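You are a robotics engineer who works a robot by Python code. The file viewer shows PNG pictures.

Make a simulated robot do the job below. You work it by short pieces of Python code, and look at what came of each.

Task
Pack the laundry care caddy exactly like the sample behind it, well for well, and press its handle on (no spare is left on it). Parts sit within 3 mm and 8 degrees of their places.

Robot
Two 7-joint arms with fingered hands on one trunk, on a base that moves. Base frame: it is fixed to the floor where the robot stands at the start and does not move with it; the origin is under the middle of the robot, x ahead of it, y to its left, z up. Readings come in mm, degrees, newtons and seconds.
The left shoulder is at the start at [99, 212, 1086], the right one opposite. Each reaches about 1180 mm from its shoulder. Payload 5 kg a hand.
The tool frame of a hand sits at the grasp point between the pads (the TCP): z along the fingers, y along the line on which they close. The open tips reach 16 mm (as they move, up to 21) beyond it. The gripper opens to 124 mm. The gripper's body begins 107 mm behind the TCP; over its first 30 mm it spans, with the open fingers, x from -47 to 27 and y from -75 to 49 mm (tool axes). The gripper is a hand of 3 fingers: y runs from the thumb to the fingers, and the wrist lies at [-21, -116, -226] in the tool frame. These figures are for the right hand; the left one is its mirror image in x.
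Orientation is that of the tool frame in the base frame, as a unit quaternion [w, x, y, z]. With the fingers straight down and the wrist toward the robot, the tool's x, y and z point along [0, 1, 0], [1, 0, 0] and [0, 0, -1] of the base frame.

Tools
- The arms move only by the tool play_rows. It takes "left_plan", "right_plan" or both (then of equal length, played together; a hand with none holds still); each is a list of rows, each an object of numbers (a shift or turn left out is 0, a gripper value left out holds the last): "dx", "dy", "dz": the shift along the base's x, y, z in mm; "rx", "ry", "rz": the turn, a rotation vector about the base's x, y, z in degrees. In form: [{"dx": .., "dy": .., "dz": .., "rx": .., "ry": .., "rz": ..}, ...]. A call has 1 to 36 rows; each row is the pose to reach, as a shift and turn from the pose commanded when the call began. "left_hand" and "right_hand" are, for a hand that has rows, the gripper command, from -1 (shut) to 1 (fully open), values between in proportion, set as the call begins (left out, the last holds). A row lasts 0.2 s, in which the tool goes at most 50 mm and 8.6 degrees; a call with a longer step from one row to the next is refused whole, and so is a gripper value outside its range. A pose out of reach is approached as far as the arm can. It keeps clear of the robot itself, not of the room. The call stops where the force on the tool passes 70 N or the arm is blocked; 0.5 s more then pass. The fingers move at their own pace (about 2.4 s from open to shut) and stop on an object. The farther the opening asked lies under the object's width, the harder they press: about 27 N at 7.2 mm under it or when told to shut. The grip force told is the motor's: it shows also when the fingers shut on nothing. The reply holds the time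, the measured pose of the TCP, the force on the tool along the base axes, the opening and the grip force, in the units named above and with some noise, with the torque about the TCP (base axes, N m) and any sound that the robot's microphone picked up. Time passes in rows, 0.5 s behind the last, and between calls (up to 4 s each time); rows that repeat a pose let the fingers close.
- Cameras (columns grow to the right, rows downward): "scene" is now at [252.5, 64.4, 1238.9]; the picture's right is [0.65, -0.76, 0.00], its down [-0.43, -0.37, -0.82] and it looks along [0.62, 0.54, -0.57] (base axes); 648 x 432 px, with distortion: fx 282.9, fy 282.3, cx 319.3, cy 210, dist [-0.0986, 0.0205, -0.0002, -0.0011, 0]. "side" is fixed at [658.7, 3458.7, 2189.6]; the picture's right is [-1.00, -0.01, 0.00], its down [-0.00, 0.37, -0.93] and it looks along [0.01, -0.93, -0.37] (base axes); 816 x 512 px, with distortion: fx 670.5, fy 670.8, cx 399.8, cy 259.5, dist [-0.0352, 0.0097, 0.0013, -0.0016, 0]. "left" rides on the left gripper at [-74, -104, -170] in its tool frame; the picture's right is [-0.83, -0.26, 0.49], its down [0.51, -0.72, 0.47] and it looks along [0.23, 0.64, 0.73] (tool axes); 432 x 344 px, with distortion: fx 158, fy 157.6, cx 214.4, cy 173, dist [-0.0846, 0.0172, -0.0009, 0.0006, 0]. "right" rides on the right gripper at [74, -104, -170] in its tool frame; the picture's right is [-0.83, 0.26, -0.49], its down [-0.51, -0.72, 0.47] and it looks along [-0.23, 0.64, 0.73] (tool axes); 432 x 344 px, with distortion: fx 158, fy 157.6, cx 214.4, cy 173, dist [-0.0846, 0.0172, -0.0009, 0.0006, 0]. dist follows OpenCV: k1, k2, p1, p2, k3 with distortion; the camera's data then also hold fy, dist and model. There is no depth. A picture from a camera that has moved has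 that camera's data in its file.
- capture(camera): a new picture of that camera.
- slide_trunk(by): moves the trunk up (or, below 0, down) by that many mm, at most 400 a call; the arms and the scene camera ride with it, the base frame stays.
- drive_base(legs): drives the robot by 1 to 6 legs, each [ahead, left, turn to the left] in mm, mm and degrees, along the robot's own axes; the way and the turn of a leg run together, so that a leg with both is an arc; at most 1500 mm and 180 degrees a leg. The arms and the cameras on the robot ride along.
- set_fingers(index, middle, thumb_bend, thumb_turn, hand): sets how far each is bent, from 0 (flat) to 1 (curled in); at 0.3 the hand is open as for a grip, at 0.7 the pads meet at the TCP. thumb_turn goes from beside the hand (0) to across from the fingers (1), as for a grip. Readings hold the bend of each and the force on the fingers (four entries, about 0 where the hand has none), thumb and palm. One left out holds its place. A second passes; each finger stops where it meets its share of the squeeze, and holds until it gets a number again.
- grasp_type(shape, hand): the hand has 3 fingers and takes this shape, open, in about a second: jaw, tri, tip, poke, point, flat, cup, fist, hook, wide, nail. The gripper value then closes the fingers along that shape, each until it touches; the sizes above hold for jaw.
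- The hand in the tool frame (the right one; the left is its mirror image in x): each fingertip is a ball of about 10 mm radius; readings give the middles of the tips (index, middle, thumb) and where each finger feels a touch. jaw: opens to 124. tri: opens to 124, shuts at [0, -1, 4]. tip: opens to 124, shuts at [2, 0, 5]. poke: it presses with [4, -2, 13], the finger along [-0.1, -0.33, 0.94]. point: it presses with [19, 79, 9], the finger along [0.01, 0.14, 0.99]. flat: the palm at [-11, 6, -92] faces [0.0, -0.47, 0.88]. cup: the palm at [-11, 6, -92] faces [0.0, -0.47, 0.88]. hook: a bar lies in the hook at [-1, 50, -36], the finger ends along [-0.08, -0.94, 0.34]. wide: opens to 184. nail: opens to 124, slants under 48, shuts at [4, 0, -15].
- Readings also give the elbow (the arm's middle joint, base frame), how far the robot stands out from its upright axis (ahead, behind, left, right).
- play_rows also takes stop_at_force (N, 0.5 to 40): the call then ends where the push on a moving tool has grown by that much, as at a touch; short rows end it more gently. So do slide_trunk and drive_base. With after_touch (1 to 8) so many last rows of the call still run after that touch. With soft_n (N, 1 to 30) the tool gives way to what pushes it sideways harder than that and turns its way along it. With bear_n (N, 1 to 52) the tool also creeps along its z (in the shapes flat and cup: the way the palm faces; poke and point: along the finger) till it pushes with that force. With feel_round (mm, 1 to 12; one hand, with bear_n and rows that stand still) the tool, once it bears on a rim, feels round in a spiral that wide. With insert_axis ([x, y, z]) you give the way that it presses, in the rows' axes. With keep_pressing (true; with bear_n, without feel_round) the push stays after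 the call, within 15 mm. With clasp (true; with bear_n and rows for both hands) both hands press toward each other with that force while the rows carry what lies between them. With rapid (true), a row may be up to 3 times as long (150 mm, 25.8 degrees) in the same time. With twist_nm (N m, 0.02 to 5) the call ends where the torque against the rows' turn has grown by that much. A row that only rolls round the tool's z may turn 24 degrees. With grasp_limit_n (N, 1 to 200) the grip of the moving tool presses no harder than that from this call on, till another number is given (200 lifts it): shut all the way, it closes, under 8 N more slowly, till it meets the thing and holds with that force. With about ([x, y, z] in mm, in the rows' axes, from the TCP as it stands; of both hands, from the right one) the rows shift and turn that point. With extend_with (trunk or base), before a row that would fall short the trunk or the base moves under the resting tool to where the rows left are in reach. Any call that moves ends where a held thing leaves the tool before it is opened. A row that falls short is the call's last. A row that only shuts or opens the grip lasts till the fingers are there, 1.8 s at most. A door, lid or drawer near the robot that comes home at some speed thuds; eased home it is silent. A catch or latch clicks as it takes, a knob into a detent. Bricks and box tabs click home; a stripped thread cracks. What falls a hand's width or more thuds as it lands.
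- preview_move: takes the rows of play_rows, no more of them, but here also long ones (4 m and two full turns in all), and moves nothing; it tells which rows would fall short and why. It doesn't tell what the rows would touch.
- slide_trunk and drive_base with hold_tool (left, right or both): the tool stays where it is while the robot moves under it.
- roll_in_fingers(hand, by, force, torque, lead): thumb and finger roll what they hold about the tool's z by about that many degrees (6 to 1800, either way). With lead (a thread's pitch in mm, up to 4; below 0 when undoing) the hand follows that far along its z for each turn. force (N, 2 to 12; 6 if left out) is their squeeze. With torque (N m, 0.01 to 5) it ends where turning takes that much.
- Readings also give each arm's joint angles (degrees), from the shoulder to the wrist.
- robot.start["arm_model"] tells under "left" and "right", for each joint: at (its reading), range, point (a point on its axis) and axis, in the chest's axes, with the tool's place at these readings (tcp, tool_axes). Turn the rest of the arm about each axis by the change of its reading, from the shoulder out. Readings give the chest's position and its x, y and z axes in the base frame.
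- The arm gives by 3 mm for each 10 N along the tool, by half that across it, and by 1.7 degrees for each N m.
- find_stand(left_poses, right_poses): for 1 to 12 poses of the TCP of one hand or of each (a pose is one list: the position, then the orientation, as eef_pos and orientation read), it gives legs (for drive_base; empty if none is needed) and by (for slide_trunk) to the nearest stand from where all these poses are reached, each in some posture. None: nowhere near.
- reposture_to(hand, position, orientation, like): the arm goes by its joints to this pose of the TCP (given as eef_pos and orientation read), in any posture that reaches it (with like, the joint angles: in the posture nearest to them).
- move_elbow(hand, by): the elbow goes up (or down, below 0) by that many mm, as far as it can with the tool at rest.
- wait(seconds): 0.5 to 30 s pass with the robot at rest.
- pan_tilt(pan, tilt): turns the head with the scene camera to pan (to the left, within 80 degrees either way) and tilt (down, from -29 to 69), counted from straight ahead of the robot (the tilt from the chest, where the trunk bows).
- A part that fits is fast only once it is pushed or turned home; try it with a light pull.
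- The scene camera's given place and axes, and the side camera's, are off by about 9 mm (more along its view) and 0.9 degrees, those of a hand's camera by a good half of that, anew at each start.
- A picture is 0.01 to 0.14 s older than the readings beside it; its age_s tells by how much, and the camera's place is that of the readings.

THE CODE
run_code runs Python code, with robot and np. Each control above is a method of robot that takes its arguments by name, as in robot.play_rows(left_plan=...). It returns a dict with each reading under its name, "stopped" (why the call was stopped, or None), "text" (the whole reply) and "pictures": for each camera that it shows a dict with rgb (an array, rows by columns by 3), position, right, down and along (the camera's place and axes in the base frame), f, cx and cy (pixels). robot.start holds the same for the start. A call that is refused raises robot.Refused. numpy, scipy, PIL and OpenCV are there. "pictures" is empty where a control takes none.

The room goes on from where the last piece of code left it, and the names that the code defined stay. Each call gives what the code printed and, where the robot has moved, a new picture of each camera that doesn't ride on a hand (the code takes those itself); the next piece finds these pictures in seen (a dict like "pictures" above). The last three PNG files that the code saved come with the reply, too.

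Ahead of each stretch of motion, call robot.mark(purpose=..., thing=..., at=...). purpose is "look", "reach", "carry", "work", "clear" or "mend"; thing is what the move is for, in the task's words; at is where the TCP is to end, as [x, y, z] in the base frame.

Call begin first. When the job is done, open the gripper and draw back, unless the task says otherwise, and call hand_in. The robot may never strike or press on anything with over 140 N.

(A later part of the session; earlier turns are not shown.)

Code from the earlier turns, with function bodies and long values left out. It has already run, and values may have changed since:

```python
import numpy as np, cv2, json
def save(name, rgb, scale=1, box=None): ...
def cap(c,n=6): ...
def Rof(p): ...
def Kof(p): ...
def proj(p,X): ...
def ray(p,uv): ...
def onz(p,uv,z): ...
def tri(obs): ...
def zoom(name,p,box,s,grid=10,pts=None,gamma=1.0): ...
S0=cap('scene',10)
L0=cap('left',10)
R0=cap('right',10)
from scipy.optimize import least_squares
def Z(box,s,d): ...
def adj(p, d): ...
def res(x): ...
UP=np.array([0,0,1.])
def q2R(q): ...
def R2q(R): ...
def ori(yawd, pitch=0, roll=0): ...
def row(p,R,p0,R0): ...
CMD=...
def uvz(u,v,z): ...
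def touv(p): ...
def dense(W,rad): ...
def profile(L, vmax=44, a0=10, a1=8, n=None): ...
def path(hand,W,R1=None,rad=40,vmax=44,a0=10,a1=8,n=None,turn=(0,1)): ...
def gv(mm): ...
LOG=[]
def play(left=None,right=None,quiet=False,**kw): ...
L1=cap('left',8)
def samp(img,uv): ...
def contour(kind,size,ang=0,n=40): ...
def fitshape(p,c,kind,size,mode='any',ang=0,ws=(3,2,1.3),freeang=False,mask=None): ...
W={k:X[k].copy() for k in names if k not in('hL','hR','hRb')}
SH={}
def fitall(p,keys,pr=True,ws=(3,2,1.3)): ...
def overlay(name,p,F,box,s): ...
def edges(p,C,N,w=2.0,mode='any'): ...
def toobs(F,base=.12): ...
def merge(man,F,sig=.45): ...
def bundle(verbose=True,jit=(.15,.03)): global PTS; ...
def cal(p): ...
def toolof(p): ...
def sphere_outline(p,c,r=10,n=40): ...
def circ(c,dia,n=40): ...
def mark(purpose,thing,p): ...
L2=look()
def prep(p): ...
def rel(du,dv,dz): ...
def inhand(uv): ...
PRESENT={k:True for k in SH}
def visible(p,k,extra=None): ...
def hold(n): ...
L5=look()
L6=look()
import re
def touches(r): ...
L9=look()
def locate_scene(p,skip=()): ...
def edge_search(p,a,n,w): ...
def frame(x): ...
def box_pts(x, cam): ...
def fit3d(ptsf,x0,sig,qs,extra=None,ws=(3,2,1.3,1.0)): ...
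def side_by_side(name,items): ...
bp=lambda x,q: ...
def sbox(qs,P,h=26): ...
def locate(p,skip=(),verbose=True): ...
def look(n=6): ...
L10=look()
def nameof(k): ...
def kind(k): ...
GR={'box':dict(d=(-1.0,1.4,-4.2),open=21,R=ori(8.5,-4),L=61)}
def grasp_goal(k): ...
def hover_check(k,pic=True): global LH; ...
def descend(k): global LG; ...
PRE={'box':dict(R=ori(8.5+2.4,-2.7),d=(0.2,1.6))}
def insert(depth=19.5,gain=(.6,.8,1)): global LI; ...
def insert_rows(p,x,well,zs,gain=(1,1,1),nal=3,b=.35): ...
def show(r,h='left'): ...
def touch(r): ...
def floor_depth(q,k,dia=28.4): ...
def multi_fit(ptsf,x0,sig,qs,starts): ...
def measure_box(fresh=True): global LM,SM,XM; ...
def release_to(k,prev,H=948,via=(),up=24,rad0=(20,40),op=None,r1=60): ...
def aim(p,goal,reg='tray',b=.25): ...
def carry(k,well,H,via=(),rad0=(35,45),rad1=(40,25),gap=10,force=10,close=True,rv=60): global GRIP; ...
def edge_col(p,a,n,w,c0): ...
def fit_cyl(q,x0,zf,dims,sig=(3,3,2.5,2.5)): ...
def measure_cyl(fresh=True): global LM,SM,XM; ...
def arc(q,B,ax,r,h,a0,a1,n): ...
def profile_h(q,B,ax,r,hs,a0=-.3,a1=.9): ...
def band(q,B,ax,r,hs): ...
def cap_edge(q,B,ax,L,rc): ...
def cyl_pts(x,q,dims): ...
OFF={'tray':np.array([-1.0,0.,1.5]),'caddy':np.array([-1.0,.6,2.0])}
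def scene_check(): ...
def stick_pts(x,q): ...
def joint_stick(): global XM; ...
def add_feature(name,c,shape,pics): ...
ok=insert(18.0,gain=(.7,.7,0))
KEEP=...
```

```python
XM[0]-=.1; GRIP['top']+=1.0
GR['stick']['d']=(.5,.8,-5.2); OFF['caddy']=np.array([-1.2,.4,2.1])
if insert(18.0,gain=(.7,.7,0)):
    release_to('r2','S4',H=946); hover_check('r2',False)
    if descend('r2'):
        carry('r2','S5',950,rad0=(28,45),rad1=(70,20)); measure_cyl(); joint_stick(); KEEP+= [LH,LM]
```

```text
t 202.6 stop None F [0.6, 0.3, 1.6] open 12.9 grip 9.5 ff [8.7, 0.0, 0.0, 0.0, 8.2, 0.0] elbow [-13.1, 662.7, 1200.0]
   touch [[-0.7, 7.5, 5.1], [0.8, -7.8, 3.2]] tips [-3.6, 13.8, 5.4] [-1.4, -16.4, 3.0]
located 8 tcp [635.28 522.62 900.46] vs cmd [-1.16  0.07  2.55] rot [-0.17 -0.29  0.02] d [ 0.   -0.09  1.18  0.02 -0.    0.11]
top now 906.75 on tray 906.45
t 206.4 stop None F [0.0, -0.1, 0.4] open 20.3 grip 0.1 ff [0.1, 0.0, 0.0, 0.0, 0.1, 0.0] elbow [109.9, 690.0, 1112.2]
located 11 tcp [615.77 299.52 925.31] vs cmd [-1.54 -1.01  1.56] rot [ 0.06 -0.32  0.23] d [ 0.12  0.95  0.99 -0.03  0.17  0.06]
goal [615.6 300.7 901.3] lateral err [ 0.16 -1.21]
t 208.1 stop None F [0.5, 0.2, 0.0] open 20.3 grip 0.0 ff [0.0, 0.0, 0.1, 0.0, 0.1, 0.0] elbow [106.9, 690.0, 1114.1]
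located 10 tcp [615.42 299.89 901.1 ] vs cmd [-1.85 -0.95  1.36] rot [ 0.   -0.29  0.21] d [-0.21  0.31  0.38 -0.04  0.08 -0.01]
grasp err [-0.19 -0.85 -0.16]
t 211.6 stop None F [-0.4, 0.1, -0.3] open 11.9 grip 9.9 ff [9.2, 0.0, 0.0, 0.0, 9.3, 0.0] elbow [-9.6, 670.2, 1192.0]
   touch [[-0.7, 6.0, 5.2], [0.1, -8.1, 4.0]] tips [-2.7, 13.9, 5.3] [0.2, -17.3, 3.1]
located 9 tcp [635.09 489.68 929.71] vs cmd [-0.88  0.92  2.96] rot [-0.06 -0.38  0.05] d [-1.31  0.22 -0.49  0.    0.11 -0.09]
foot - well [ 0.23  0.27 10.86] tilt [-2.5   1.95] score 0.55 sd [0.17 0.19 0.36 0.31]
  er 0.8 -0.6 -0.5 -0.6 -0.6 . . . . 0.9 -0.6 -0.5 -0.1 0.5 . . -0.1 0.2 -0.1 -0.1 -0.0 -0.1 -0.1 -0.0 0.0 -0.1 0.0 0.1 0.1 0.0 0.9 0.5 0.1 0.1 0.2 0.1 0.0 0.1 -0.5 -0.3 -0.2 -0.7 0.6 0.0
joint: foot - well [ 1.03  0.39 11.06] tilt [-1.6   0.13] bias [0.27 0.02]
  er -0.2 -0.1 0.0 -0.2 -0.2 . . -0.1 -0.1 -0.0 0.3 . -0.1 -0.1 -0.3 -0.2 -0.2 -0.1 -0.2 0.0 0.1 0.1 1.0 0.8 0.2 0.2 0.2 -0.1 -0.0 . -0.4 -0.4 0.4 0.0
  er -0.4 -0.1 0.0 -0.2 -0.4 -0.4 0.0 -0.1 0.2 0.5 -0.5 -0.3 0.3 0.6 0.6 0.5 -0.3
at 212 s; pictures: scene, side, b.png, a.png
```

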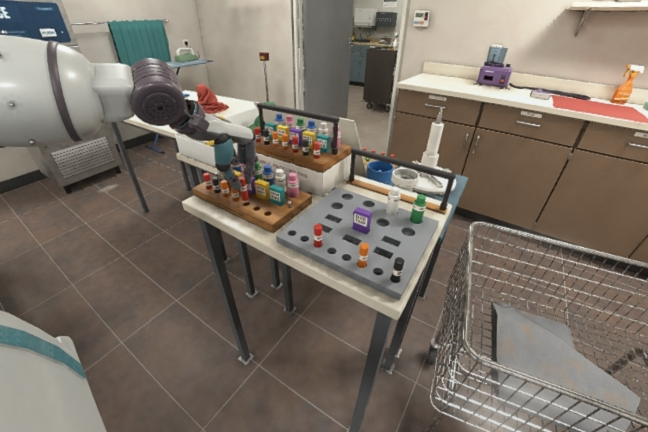

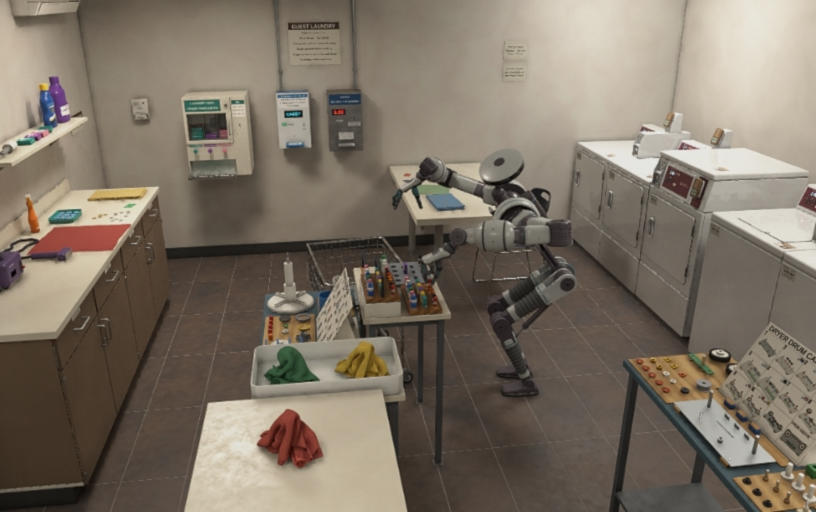

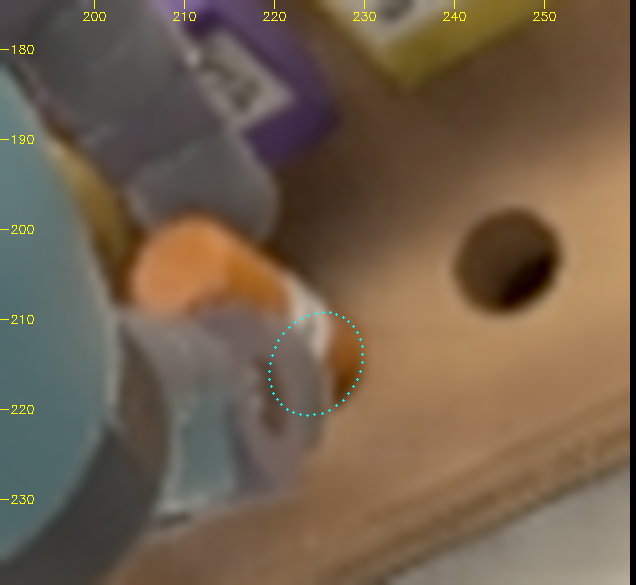

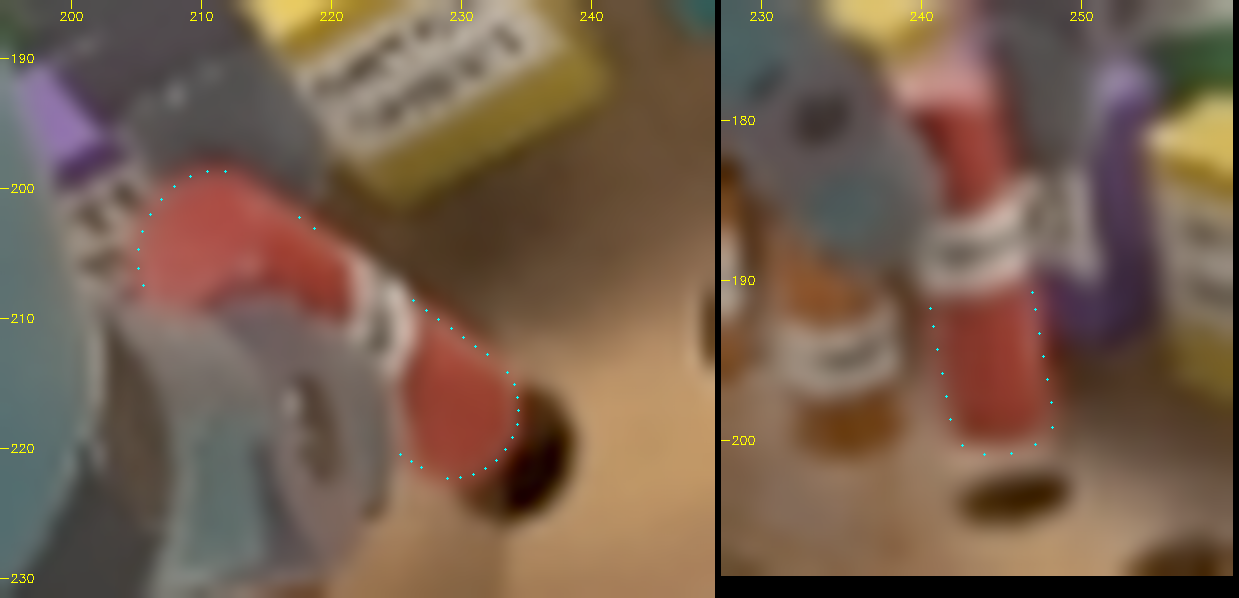

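```python
XM[:3]=touv(W['S5'])+[.35,.1,12.0]; XM[3:5]=[-2.0,.7]; GRIP['top']+=1.0
OFF['tray']=np.array([-2.1,-.4,1.1])
if insert(18.2,gain=(.7,.7,0)):
    release_to('k2','S5',H=946,via=[(620,360)]); hover_check('k2',False)
    if descend('k2'):
        carry('k2','S6',972,rad0=(32,40),rad1=(100,42)); GRIP['top']+=.7; measure_cyl(); joint_stick(); KEEP+= [LH,LM]
```

```text
t 214.4 stop stopped in row 10 (left hand): the force on the tool changed by as much as was asked; the commanded pose now lies on the row's line, as far along as the tool got F [0.6, 0.0, -0.1] open 10.0 grip 9.7 ff [10.1, 0.0, 0.0, 0.1, 10.1, 0.0] elbow [-5.1, 673.3, 1193.0]
   ["stopped in row 10 (left hand): the force on the tool changed by as much as was asked; the commanded pose now lies on the row's line, as far along as the tool got"]
   touch [[-3.2, 7.8, 4.5], [-0.3, -7.6, 4.1]] tips [-3.2, 14.6, 4.7] [-0.9, -15.2, 3.9]
located 6 tcp [634.03 487.79 900.45] vs cmd [-1.49  1.08  1.25] rot [-0.03 -0.03  0.03] d [-1.34  0.61 -0.43  0.11  0.03  0.09]
top now 906.81 on tray 906.45
t 219.0 stop None F [0.2, -0.1, 0.8] open 20.7 grip 0.0 ff [0.0, 0.0, 0.0, 0.0, 0.1, 0.1] elbow [366.3, 595.9, 964.1]
located 3 tcp [615.16 103.43 926.  ] vs cmd [-2.8   0.67  1.86] rot [-0.3   0.03 -0.12] d [ 0.54  0.89 -0.18  0.03 -0.02 -0.03]
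goal [615.9 102.4 901.2] lateral err [-0.7   1.07]
t 220.6 stop None F [0.3, 0.1, 0.3] open 20.7 grip 0.1 ff [0.1, 0.0, 0.0, 0.0, 0.0, 0.1] elbow [352.0, 595.6, 954.8]
located 3 tcp [614.85 103.58 900.28] vs cmd [-3.29  1.09  0.32] rot [-0.21 -0.04 -0.14] d [-0.6   1.44 -1.13  0.08  0.11 -0.07]
grasp err [-1.01  1.22 -0.97]
t 225.3 stop None F [0.0, -0.4, 0.6] open 12.1 grip 10.3 ff [9.3, 0.0, 0.0, 0.1, 9.3, 0.0] elbow [4.4, 676.0, 1168.9]
   touch [[-2.1, 7.7, 5.0], [-2.0, -7.7, 4.9]] tips [-3.0, 15.1, 5.2] [0.4, -16.5, 3.1]
located 7 tcp [634.65 455.09 926.26] vs cmd [-1.32  1.34  0.32] rot [-0.25 -0.24 -0.14] d [ 0.08 -0.23  0.76  0.04  0.03 -0.06]
foot - well [-0.95 -0.93  8.92] tilt [-1.39  0.87] score 0.56 sd [0.2  0.25 0.4  0.54]
  er 0.2 0.4 0.4 0.6 . . 0.4 . . 0.4 -0.0 0.2 0.4 0.5 . . . 0.2 0.2 0.0 -0.1 0.1 0.1 0.0 0.0 -0.1 -0.4 -0.3 -0.1 . . -0.3 . . . . . -0.2 -0.3 -0.2 0.5 0.1 0.1 0.2
joint: foot - well [-1.28 -1.43  8.91] tilt [-2.05  2.22] bias [-0.25 -0.37]
  er 0.1 0.3 0.3 0.5 0.5 . . 0.1 -0.0 -0.1 0.1 0.2 . 0.0 -0.2 -0.1 0.1 0.0 0.0 -0.3 -0.3 0.0 . -0.5 . . . . 0.2 -0.3 -0.2 0.4 0.0 -0.1
  er -0.5 0.0 0.0 -0.8 0.4 -1.0 0.2 -0.1 -0.1 0.1 0.4 . 0.4 0.4 0.3 -0.9 0.1
at 225 s; pictures: scene, side, b.png, a.png
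```

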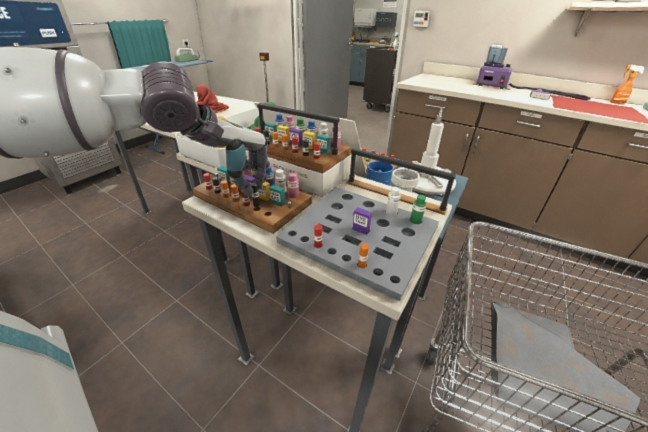

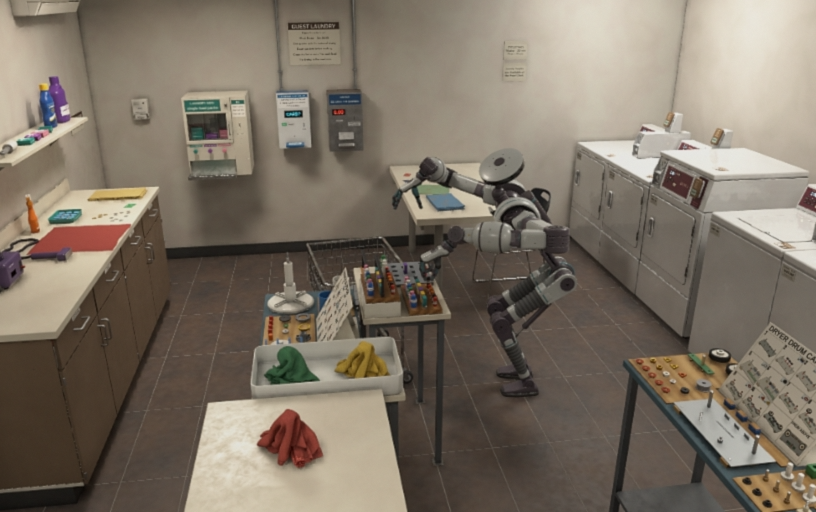

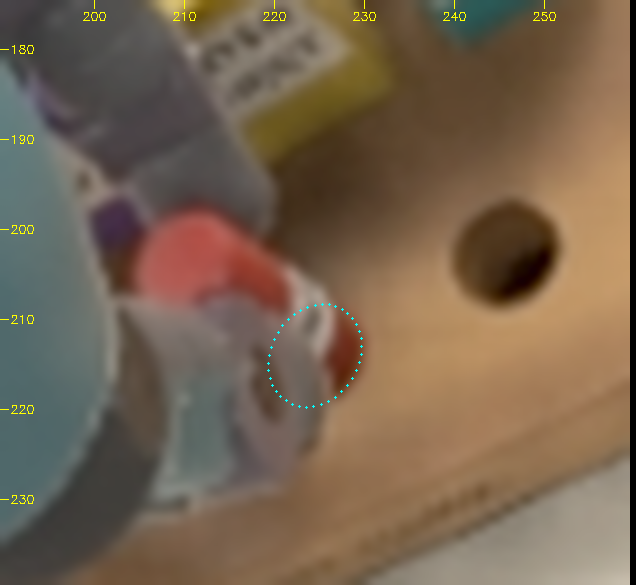

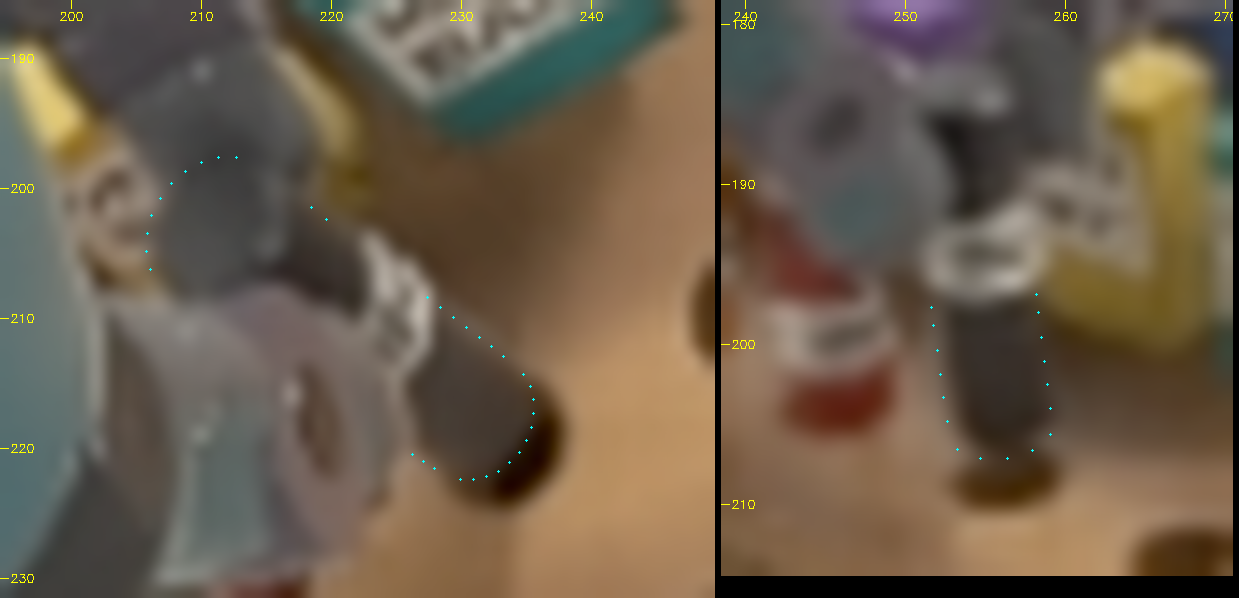

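```python
LM5=KEEP[-3]; save_cmd=CMD['left']
CMD['left']=(LM5['tcp']-uvz(-.88,.92,2.96),PRE['stick']['R'])
x5=np.r_[touv(W['S5'])+[.35,.1,12.0],-2.0,.7,0,57.4]
rr=insert_rows(LM5,x5,W['S5'],[8,4,1,-18.2],(.7,.7,0)); CMD['left']=save_cmd
stop=[r for r in LOG if r['stopped']][-1]
d=touv(rr[-1][0]-np.array(stop['left_eef_pos'])); print('row end minus reading',d)
d[2]=-.9
CMD['left']=(CMD['left'][0]+uvz(*d),CMD['left'][1]); print('offset now',touv(LM['tcp']-CMD['left'][0]))
_play0=play
def play(left=None,right=None,quiet=False,**kw):
    r=_play0(left,right,quiet,**kw)
    if left and r['stopped'] and not any(k in kw for k in ('bear_n','soft_n','feel_round')):
        m=re.search(r'row (\d+)',r['stopped']); i=min(int(m.group(1)),len(left))-1 if m else len(left)-1
        CMD['left']=(np.r_[left[i][0][:2],r['left_eef_pos'][2]],left[i][1])
    return r
```

```text
row end minus reading [-0.13210618  1.04283557 -2.06641049]
offset now [-1.18905606  0.30072313  1.21945172]
at 225 s; pictures: none, as the robot has not moved
```

```python
XM[:3]=touv(W['S6'])+[-1.05,-1.1,8.9]; XM[3:5]=[-1.6,1.3]
OFF['tray']=np.array([-1.8,-.2,1.4])
if insert(17.6,gain=(.7,.7,0)):
    release_to('r3','S6',H=946); hover_check('r3',False)
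    if descend('r3'):
        carry('r3','S7',950,rad0=(28,45),rad1=(60,20)); GRIP['top']+=.7; measure_cyl(); joint_stick(); KEEP+= [LH,LM]
```

```text
t 227.7 stop None F [0.6, -0.3, 1.6] open 12.2 grip 9.9 ff [9.5, 0.0, 0.0, 0.0, 9.5, 0.0] elbow [7.4, 675.4, 1171.0]
   touch [[-2.6, 7.9, 4.5], [-2.2, -7.8, 3.9]] tips [-3.0, 15.1, 5.2] [0.4, -16.5, 3.1]
located 6 tcp [634.59 455.15 899.88] vs cmd [-1.5   0.31  1.84] rot [-0.17  0.05 -0.02] d [-0.71  0.4  -0.41  0.06 -0.02 -0.06]
top now 906.74 on tray 906.44
t 231.3 stop None F [-0.1, 1.0, 0.1] open 22.6 grip 0.1 ff [0.0, 0.0, 0.0, 0.1, 0.0, 0.0] elbow [153.1, 689.2, 1077.8]
located 8 tcp [615.57 266.76 926.68] vs cmd [-1.97 -0.73  2.83] rot [ 0.06 -0.08 -0.03] d [-0.82  0.78  0.46  0.08  0.03 -0.07]
goal [615.7 267.3 901.2] lateral err [-0.17 -0.53]
t 233.0 stop None F [-0.6, 0.2, 0.4] open 22.6 grip 0.1 ff [0.1, 0.1, 0.0, 0.0, 0.1, 0.1] elbow [146.8, 692.4, 1082.0]
located 8 tcp [616.43 267.41 900.48] vs cmd [-1.16 -0.22  0.99] rot [ 0.23 -0.2  -0.07] d [-0.82  0.17 -0.62 -0.08  0.07 -0.1 ]
grasp err [ 0.68  0.12 -0.77]
t 236.5 stop None F [0.1, 0.7, -0.1] open 13.9 grip 10.2 ff [7.9, 0.0, 0.0, 0.0, 8.0, 0.1] elbow [26.2, 677.4, 1156.9]
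   touch [[-1.6, 7.7, 4.2], [0.2, -7.4, 4.3]] tips [-2.5, 15.2, 5.3] [0.4, -16.1, 3.3]
located 6 tcp [634.84 418.63 927.21] vs cmd [-1.07 -0.05  1.07] rot [ 0.06 -0.21 -0.03] d [ 0.59 -0.02  0.07  0.19 -0.06 -0.07]
foot - well [-0.93 -0.79  9.67] tilt [-1.8   2.34] score 0.61 sd [0.17 0.18 0.38 0.31]
  er 0.6 0.7 0.7 -0.8 -0.8 . . . . 0.8 0.8 -0.8 0.1 0.2 . . 0.4 0.2 0.1 -0.1 -0.2 -0.0 -0.0 0.1 -0.0 -0.2 -0.1 -0.0 -0.0 0.1 0.3 -0.3 0.2 0.2 -0.0 -0.1 0.0 0.0 -0.5 -0.2 -0.1 -0.1 0.6 0.7
joint: foot - well [-0.81 -0.99  9.76] tilt [-1.55  2.39] bias [0.01 0.17]
  er 0.8 0.9 0.9 -0.5 -0.7 . . -0.5 -0.4 -0.0 -0.1 0.3 0.2 0.1 -0.2 -0.3 -0.1 0.0 -0.1 -0.2 0.1 0.1 0.3 -0.5 0.5 0.4 0.1 0.0 -0.1 -0.2 -0.3 -0.2 -0.2 0.4
  er 0.4 -0.6 -0.7 -0.5 -0.6 -0.1 0.6 0.7 -0.1 -0.4 -0.7 -0.6 0.6 1.0 0.1 -0.5 0.4
at 237 s; pictures: scene, side, b.png, a.png
```

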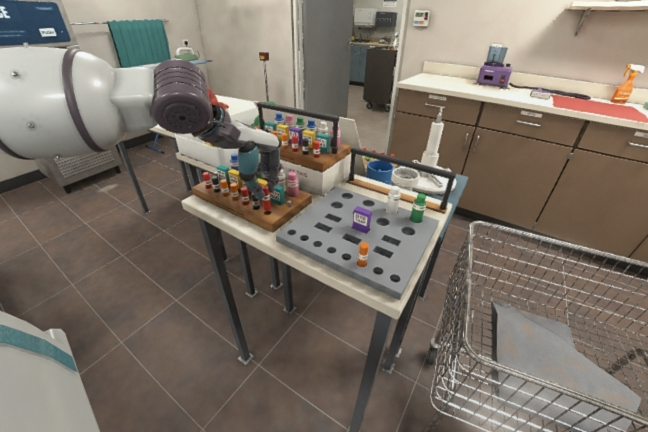

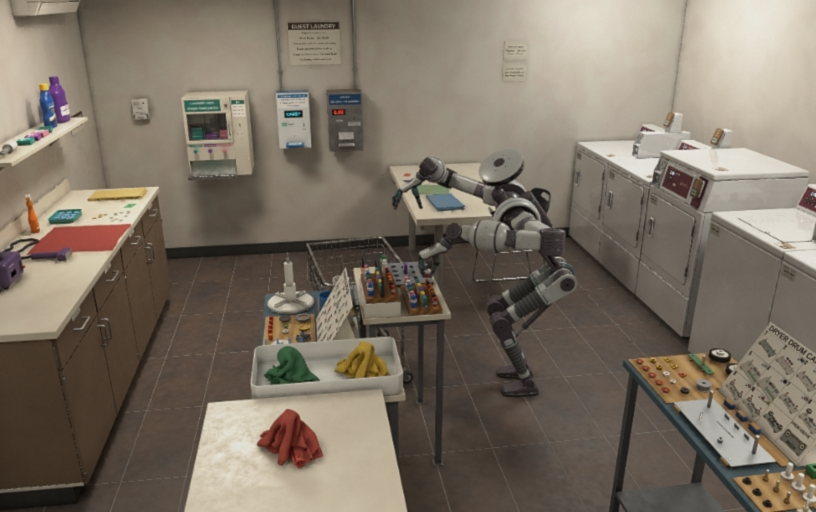

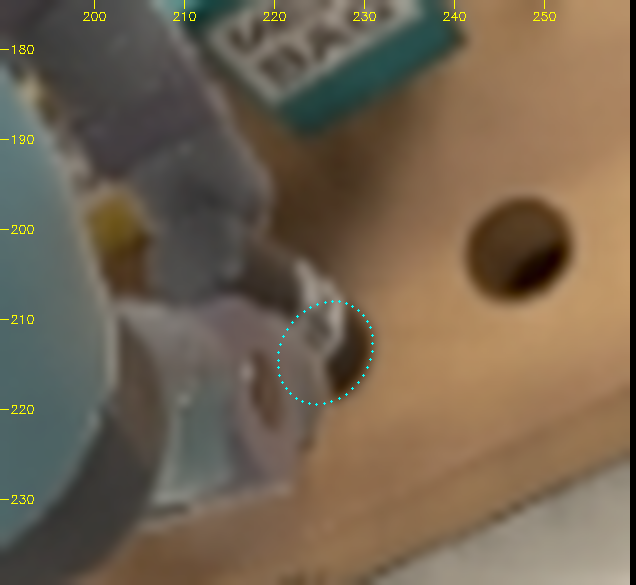

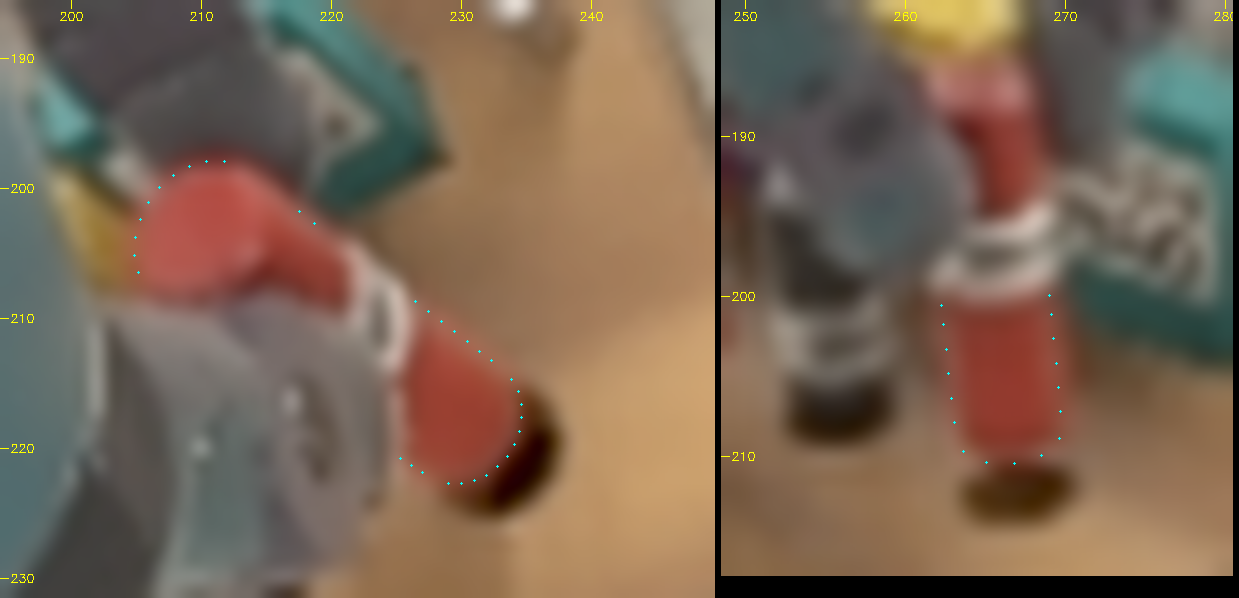

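```python
ok=insert(17.6,gain=(.7,.7,0)); KEEP.append(LI)
def crop_at(p,P,h=(16,22),s=12,pts=None):
    q=p['q']; c=proj(q,P)[0]; H,Wd=q['rgb'].shape[:2]
    x0=int(np.clip(c[0]-h[0],0,Wd-2*h[0])); y0=int(np.clip(c[1]-h[1],0,H-2*h[1])); return (q,(x0,y0,x0+2*h[0],y0+2*h[1]),s,None if pts is None else proj(q,pts))
print({k:np.round(touv(PTS[k]),1).tolist() for k in ('PL','PR','hL','hR','hRb','sH','sHb')})
hLb=PTS['hL'].copy(); hLb[2]=852
Ra=cal(R0); R0['q']=Ra; S0['q']=cal(S0); SN=cap('scene',10); locate_scene(SN)
side_by_side('a.png',[crop_at(R0,hLb+45*UP,(20,30),11),crop_at(R0,PTS['hRb']+45*UP,(16,30),11),crop_at(L1,PTS['hRb']+45*UP,(16,30),11)])
side_by_side('b.png',[crop_at(SN,hLb+45*UP,(14,26),12),crop_at(SN,PTS['hRb']+45*UP,(14,26),12),crop_at(L9,hLb+45*UP,(18,26),12)])
side_by_side('c.png',[crop_at(L9,PTS['PR'],(12,14),16),crop_at(LI,PTS['PR'],(12,14),16),crop_at(L1,PTS['PL'],(12,14),16)])
```

```text
t 238.9 stop None F [0.4, 0.5, 0.0] open 13.9 grip 10.0 ff [8.2, 0.0, 0.0, 0.0, 8.3, 0.0] elbow [26.7, 676.6, 1160.1]
   touch [[-1.0, 8.1, 4.4], [-0.7, -8.4, 2.5]] tips [-2.5, 15.2, 5.3] [-0.9, -16.5, 2.8]
located 6 tcp [634.29 417.84 900.3 ] vs cmd [-1.03 -0.58  2.15] rot [-0.05  0.17 -0.07] d [ 0.47 -0.16  1.06  0.13  0.06 -0.09]
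top now 906.97 on tray 906.45
{'PL': [682.7, 654.8, 880.9], 'PR': [682.3, 391.9, 880.9], 'hL': [911.4, 348.6, 941.3], 'hR': [914.2, 88.5, 941.3], 'hRb': [914.8, 87.0, 851.2], 'sH': [871.3, 385.2, 1033.4], 'sHb': [875.8, 387.2, 937.9]}
at 239 s; pictures: scene, side, a.png, b.png, c.png
```

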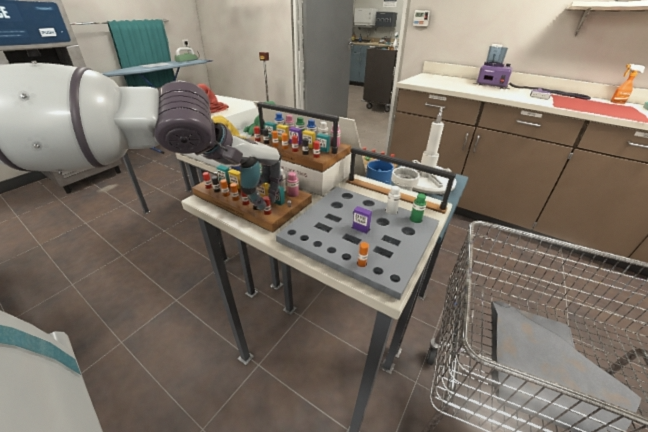

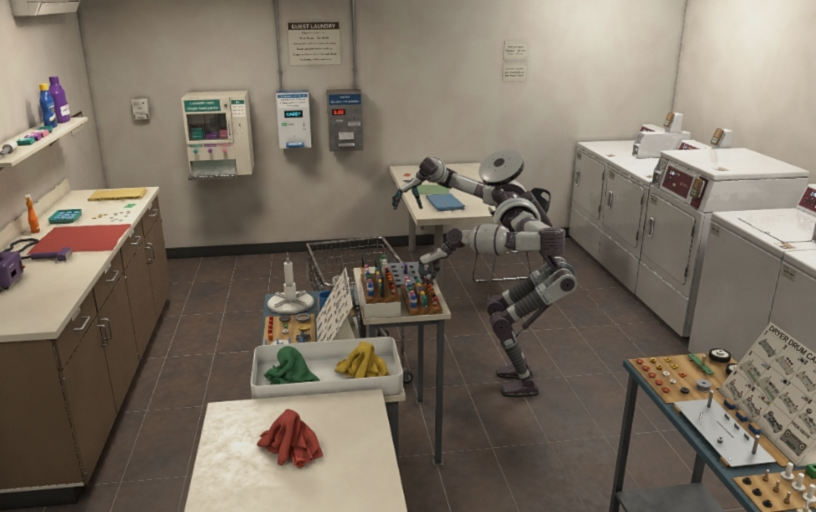

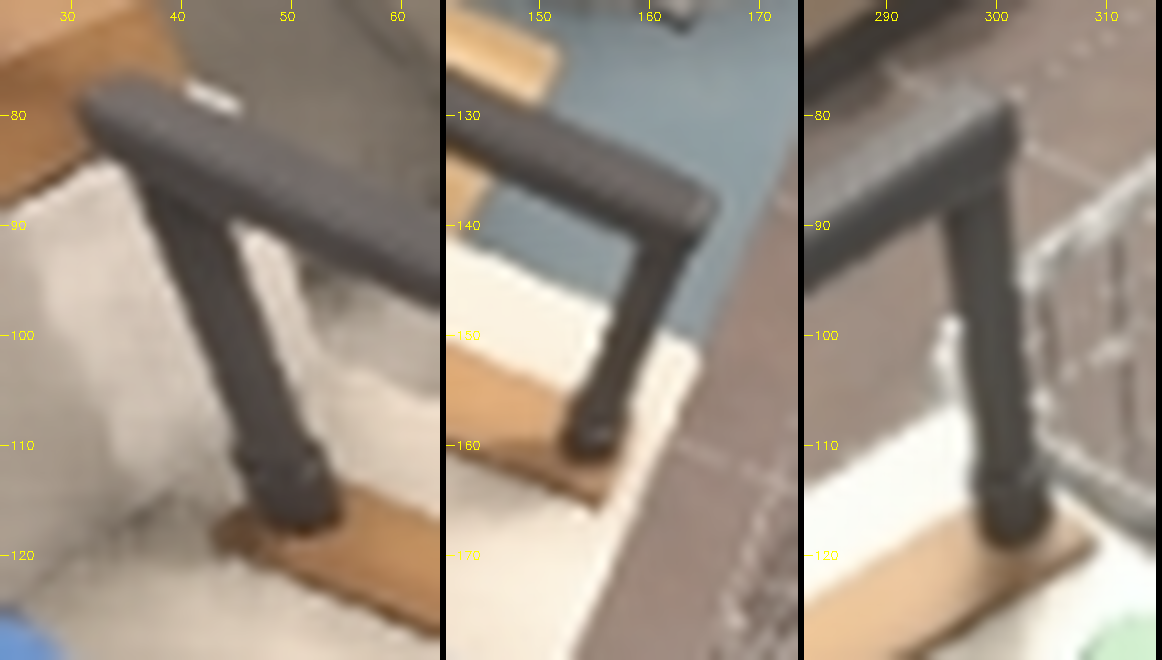

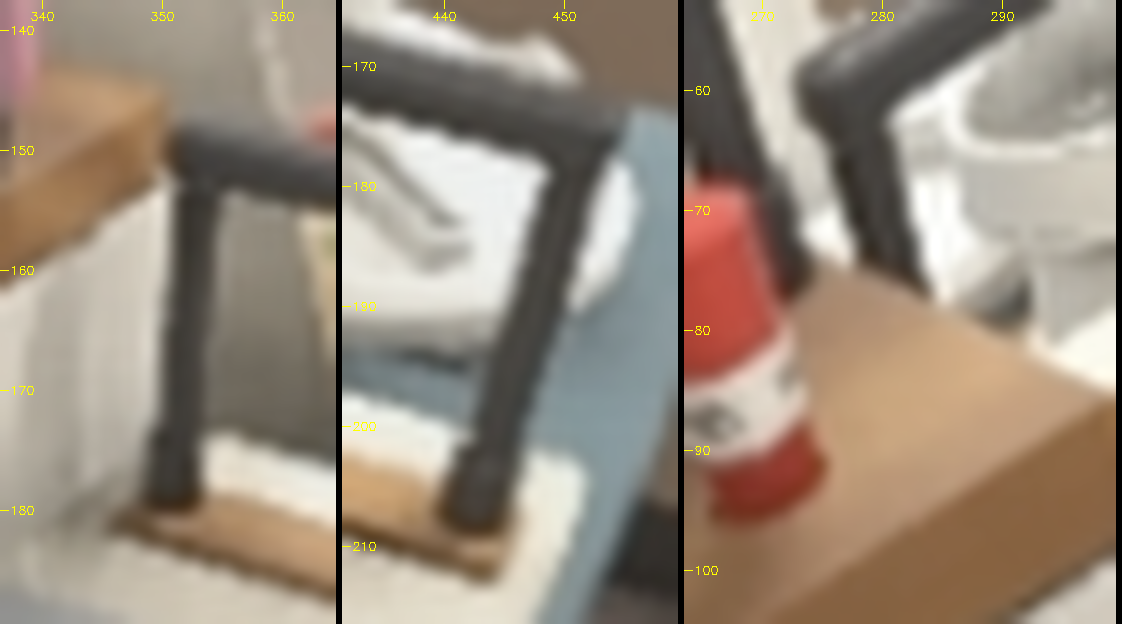

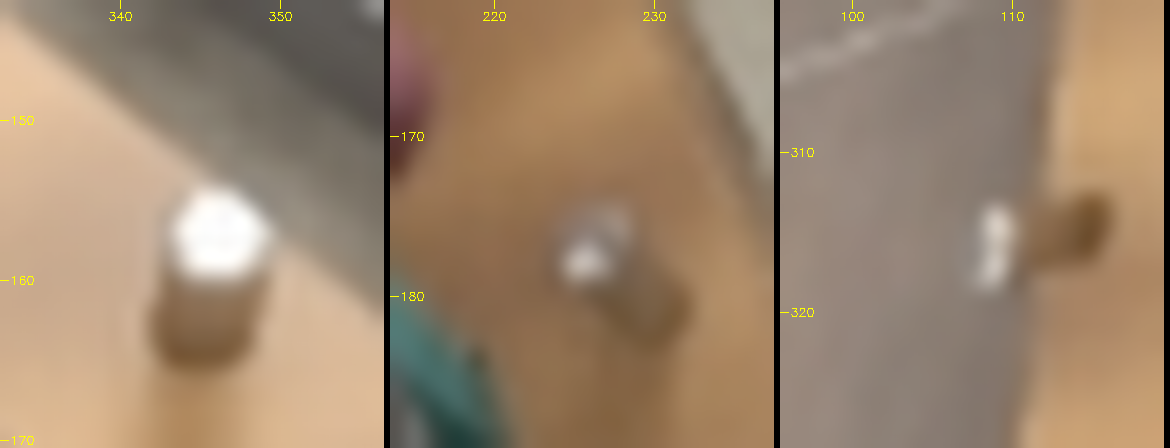

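```python
def cyl_sil(q,A,B,r,ts):
    ax=(B-A)/np.linalg.norm(B-A); P=[];T=[];N=[]
    for t in ts:
        c=A+(B-A)*t; d=q['position']-c; dh=d-(d@ax)*ax; D=np.linalg.norm(dh); e1=dh/D; e2=np.cross(ax,e1); a0=np.arccos(r/D)
        for s in (1,-1): n=np.cos(a0)*e1+s*np.sin(a0)*e2; P.append(c+r*n); T.append(ax); N.append(n)
    return P,T,N
def rim(q,C,ax,r,angs):
    d=q['position']-C; dh=d-(d@ax)*ax; e1=dh/np.linalg.norm(dh); e2=np.cross(ax,e1); P=[];T=[];N=[]
    for a in angs: n=np.cos(a)*e1+np.sin(a)*e2; P.append(C+r*n); T.append(np.cross(ax,n)); N.append(n)
    return P,T,N
def handle_pts(x,g,q,parts=('bar','pL','pR','sL','sR')):
    # x: middle between the feet (u,v,z) and turns; g: spacing, bar height, bar r, post r, socket r, socket height
    F=frame(x); O=uvz(*x[:3]); ev,ez=F[:,1],F[:,2]; S,H,rb,rp,rs,hs_=g; P=[];T=[];N=[];K=[]
    def add(o,k): P.extend(o[0]);T.extend(o[1]);N.extend(o[2]);K.extend([k]*len(o[0]))
    if 'bar' in parts: add(cyl_sil(q,O+H*ez-S/2*ev,O+H*ez+S/2*ev,rb,np.linspace(.06,.94,22)),'bar')
    for s,n in ((1,'L'),(-1,'R')):
        f=O+s*S/2*ev
        if 'p'+n in parts: add(cyl_sil(q,f,f+H*ez,rp,np.linspace(.32,.78,8)),'p'+n)
        if 's'+n in parts:
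            add(cyl_sil(q,f,f+hs_*ez,rs,np.linspace(.15,.8,4)),'s'+n); add(rim(q,f,ez,rs,np.linspace(-1.1,1.1,9)),'f'+n)
    return np.array(P),np.array(T),np.array(N),np.array(K)
def dark_edges(q,P,T,N,w,maxin=95):
    img=prep(q); a=proj(q,P); t=proj(q,P+T*.2)-a; t/=np.linalg.norm(t,axis=1,keepdims=True); n=np.c_[t[:,1],-t[:,0]]
    n*=np.sign(((proj(q,P+N*.3)-a)*n).sum(1))[:,None]
    s=np.arange(-w,w+.01,.1); uv=a[:,None]+n[:,None]*s[None,:,None]
    lin=lambda c: (np.clip(c,0,255)/255)**GAM*255
    g=(lin(samp(img,uv+n[:,None]*.4))-lin(samp(img,uv-n[:,None]*.4))); m=np.linalg.norm(g,axis=-1)*(g.sum(-1)>0)
    ci=samp(img,uv-n[:,None]*1.2); okc=(ci.max(-1)<maxin*1.4)&(ci.max(-1)-ci.min(-1)<28)
    loc=np.zeros_like(m,bool); loc[:,1:-1]=(m[:,1:-1]>=m[:,:-2])&(m[:,1:-1]>m[:,2:])
    sc=np.minimum(m,40)*loc*okc; i=(sc*np.exp(-.5*(s/(w*1.1))**2)).argmax(1); ar=np.arange(len(i))
    H_,W_=img.shape[:2]; ins=(a[:,0]>3)&(a[:,1]>3)&(a[:,0]<W_-4)&(a[:,1]<H_-4)
    if q['cam']=='left': ins&=~inhand(a)
    return a+n*s[i][:,None],n,np.clip(sc[ar,i]/15,0,1)*ins
GAM=1.5
def fit_handle(qs,x0,g0,sx,sg,parts=None,ws=(2.5,1.6,1.2,1.0),quiet=False):
    y0=np.r_[x0,g0,np.zeros(len(qs))]; y=y0.copy(); parts=parts or [('bar','pL','pR','sL','sR')]*len(qs)
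    for w in ws:
        E=[dark_edges(q,*handle_pts(y[:6],y[6:12],q,pp)[:3],w) for q,pp in zip(qs,parts)]
        def rs(y): return [((proj(q,handle_pts(y[:6],y[6:12],q,pp)[0])-e)*n).sum(1)+y[12+i] for i,(q,pp,(e,n,wt)) in enumerate(zip(qs,parts,E))]
        res=lambda y: np.r_[np.concatenate([r*E[i][2]/.25 for i,r in enumerate(rs(y))]),(y-y0)/np.r_[sx,sg,[.15]*len(qs)]]
        so=least_squares(res,y,loss='soft_l1'); y=so.x
    sd=np.sqrt(np.diag(np.linalg.inv(so.jac.T@so.jac)))
    if not quiet:
        print('x',np.round(y[:6],2),'+-',np.round(sd[:6],2)); print('g',np.round(y[6:12],2),'+-',np.round(sd[6:12],2),'bias',np.round(y[12:],2))
        for q,pp,r_,(e,n,wt) in zip(qs,parts,rs(y),E):
            K=handle_pts(y[:6],y[6:12],q,pp)[3]
            print('  ',q['cam'],{str(k):(int((wt[K==k]>.5).sum()),round(float(np.median(np.abs(r_[(K==k)&(wt>.5)]))),2)) for k in dict.fromkeys(K) if (wt[K==k]>.5).any()})
    return y[:6],y[6:12]
prep(R0); R0['q']=cal(R0); prep(S0)
for p in (L0,L1,L2,L5,L6): p['q']=adj(cal(p),np.zeros(6))
_P=dict(PRESENT)
for k in PRESENT: PRESENT[k]=not(k.startswith('pk') or k.startswith('in'))
for p in (L0,L1,L2,L5,L6): locate(p,skip=('yF','yB'),verbose=False)
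PRESENT.update(_P)
HQ=[R0['q'],SN['q'],L0['q'],L1['q'],L2['q'],L5['q']]
HX,HG=fit_handle(HQ,[913,218.5,850,0,0,0],[263,91,7,5,7,16],[4,4,3,.3,1,1],[2,3,1,1,1,1])
zoom('a.png',L1['q'],(180,70,320,185),9,gamma=.8,pts=proj(L1['q'],handle_pts(HX,HG,L1['q'])[0]))
zoom('b.png',R0['q'],(25,70,175,170),8,gamma=.8,pts=proj(R0['q'],handle_pts(HX,HG,R0['q'])[0]))
```

```text
x [914.01 218.31 849.71   0.11  -0.34   0.26] +- [0.23 0.08 0.29 0.06 0.21 0.06]
g [262.63  91.59   8.29   5.72   7.83  16.  ] +- [0.19 0.32 0.16 0.16 0.19 1.  ] bias [ 0.13  0.01  0.04  0.09 -0.09  0.01]
   right {'bar': (30, 0.13), 'pL': (16, 0.06), 'sL': (7, 0.15), 'fL': (5, 0.17), 'pR': (16, 0.44)}
   scene {'bar': (37, 0.1), 'pL': (16, 0.19), 'sL': (8, 0.16), 'fL': (8, 0.21), 'pR': (16, 0.25), 'sR': (7, 0.21), 'fR': (5, 0.19)}
   left {'bar': (32, 0.15), 'pL': (13, 0.06), 'sL': (6, 0.18), 'fL': (6, 0.33), 'pR': (16, 0.15), 'sR': (7, 0.05), 'fR': (5, 0.14)}
   left {'bar': (27, 0.22), 'pR': (16, 0.1), 'sR': (7, 0.09), 'fR': (7, 0.09)}
   left {'bar': (33, 0.1), 'pR': (11, 0.08), 'sR': (4, 0.18)}
   left {'bar': (34, 0.1), 'pR': (12, 0.12), 'sR': (7, 0.18), 'fR': (1, 0.51)}
at 239 s; pictures: a.png, b.png
```

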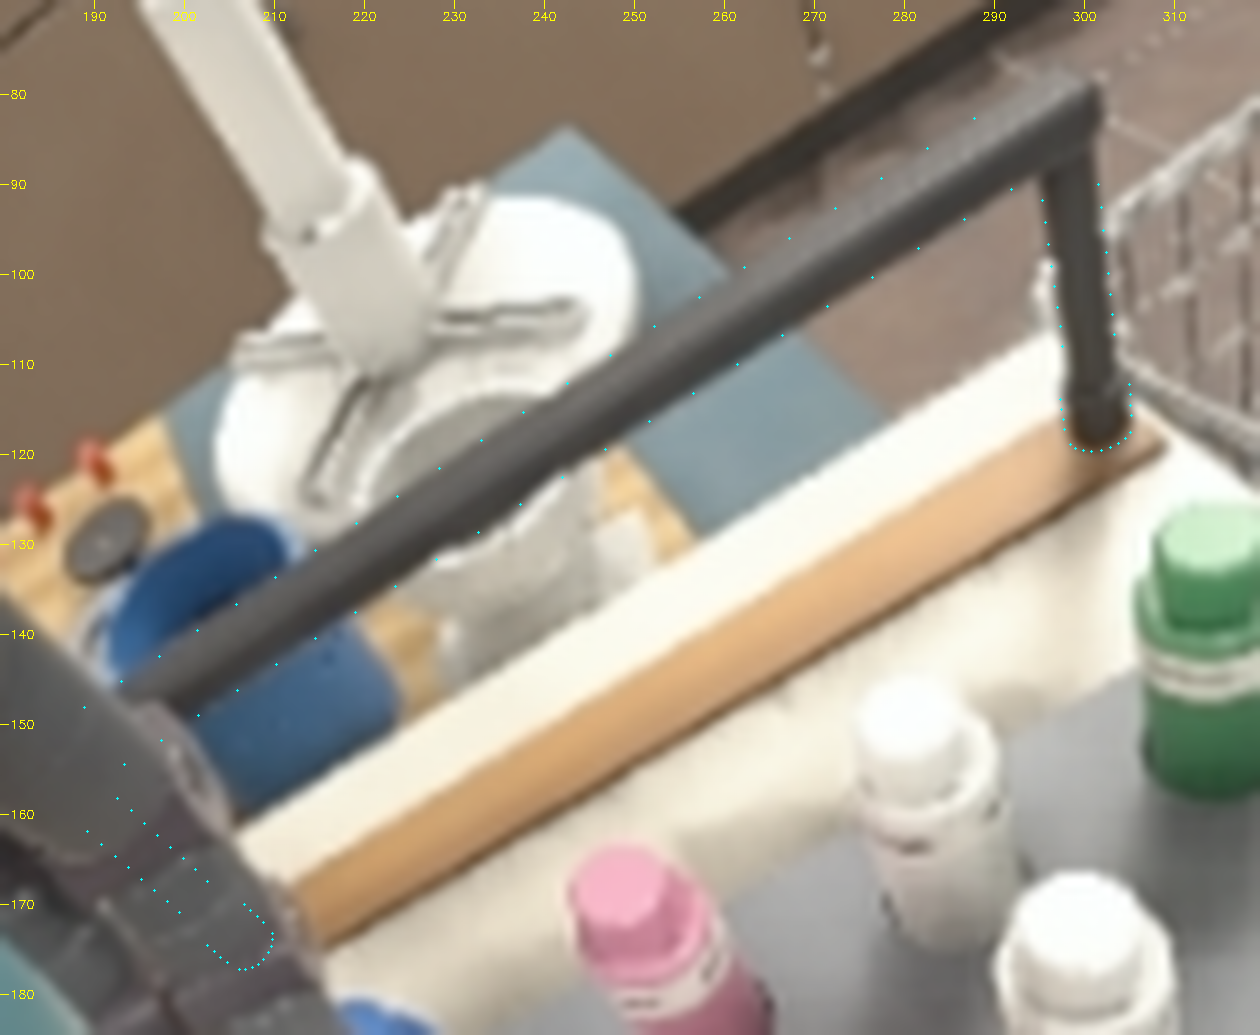

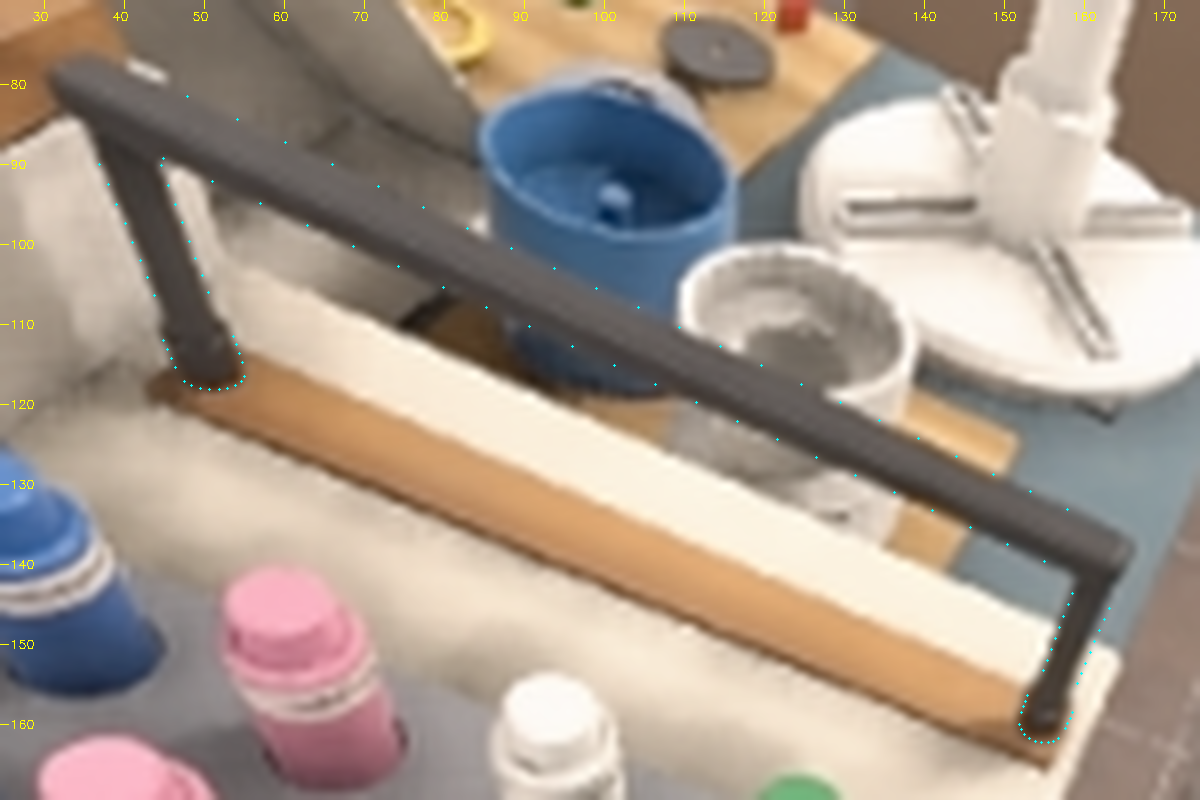

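```python
for nm,a,b in (('column top',(441.5,104),(170,39)),('column foot',(428,168),(156,97)),('blue cup',(380,165),(101,89)),('white cup',(405.5,174),(124,110))):
    x,e=tri([(SN['q'],np.array(a,float)),(R0['q'],np.array(b,float))]); print(nm,np.round(touv(x)),e)
pins={'PL':uvz(682.3,654.6,880.9),'PR':uvz(682.2,391.6,880.9)}
items=[]
def pin_pts(c): return np.concatenate([circ(c,7.5,14),circ(np.r_[c[:2],866.8],8,14)])
SN['q']=SN['q']; S0['q']=cal(S0)
side_by_side('a.png',[crop_at(p,pins['PR']-6*UP,(9,10),16,pin_pts(pins['PR'])) for p in (L9,L1,LI,S0)])
side_by_side('b.png',[crop_at(p,pins['PL']-6*UP,(9,10),16,pin_pts(pins['PL'])) for p in (L1,L2,L5,S0)])
RH=ori(8.75,-12)
pv=[(uvz(913,217,990),RH),(uvz(913,217,944),RH),(uvz(913,217,1040),RH),(uvz(690,217,1040),RH),(uvz(682,521,1040),RH),(uvz(682,521,955),RH)]
print(robot.preview_move(left_plan=[row(p,R,*CMD['left']) for p,R in pv])['text'])
```

```text
column top [1213.  198. 1030.] [array([0.7, 0.3]), array([-0.6, -0.6])]
column foot [1250.  199.  792.] [array([1.1, 0.3]), array([-0.9, -0.5])]
blue cup [1108.  339.  822.] [array([-0.3, -0.2]), array([0.3, 0.3])]
white cup [1038.  229.  851.] [array([-0.6, -0.3]), array([0.6, 0.4])]
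every row is in reach
left fingertips at the last pose, as now bent (base frame): [[613.0, 616.0, 953.0], [578.0, 627.0, 1024.0], [583.0, 613.0, 948.0]]
at 239 s; pictures: scene, side, a.png, b.png
```

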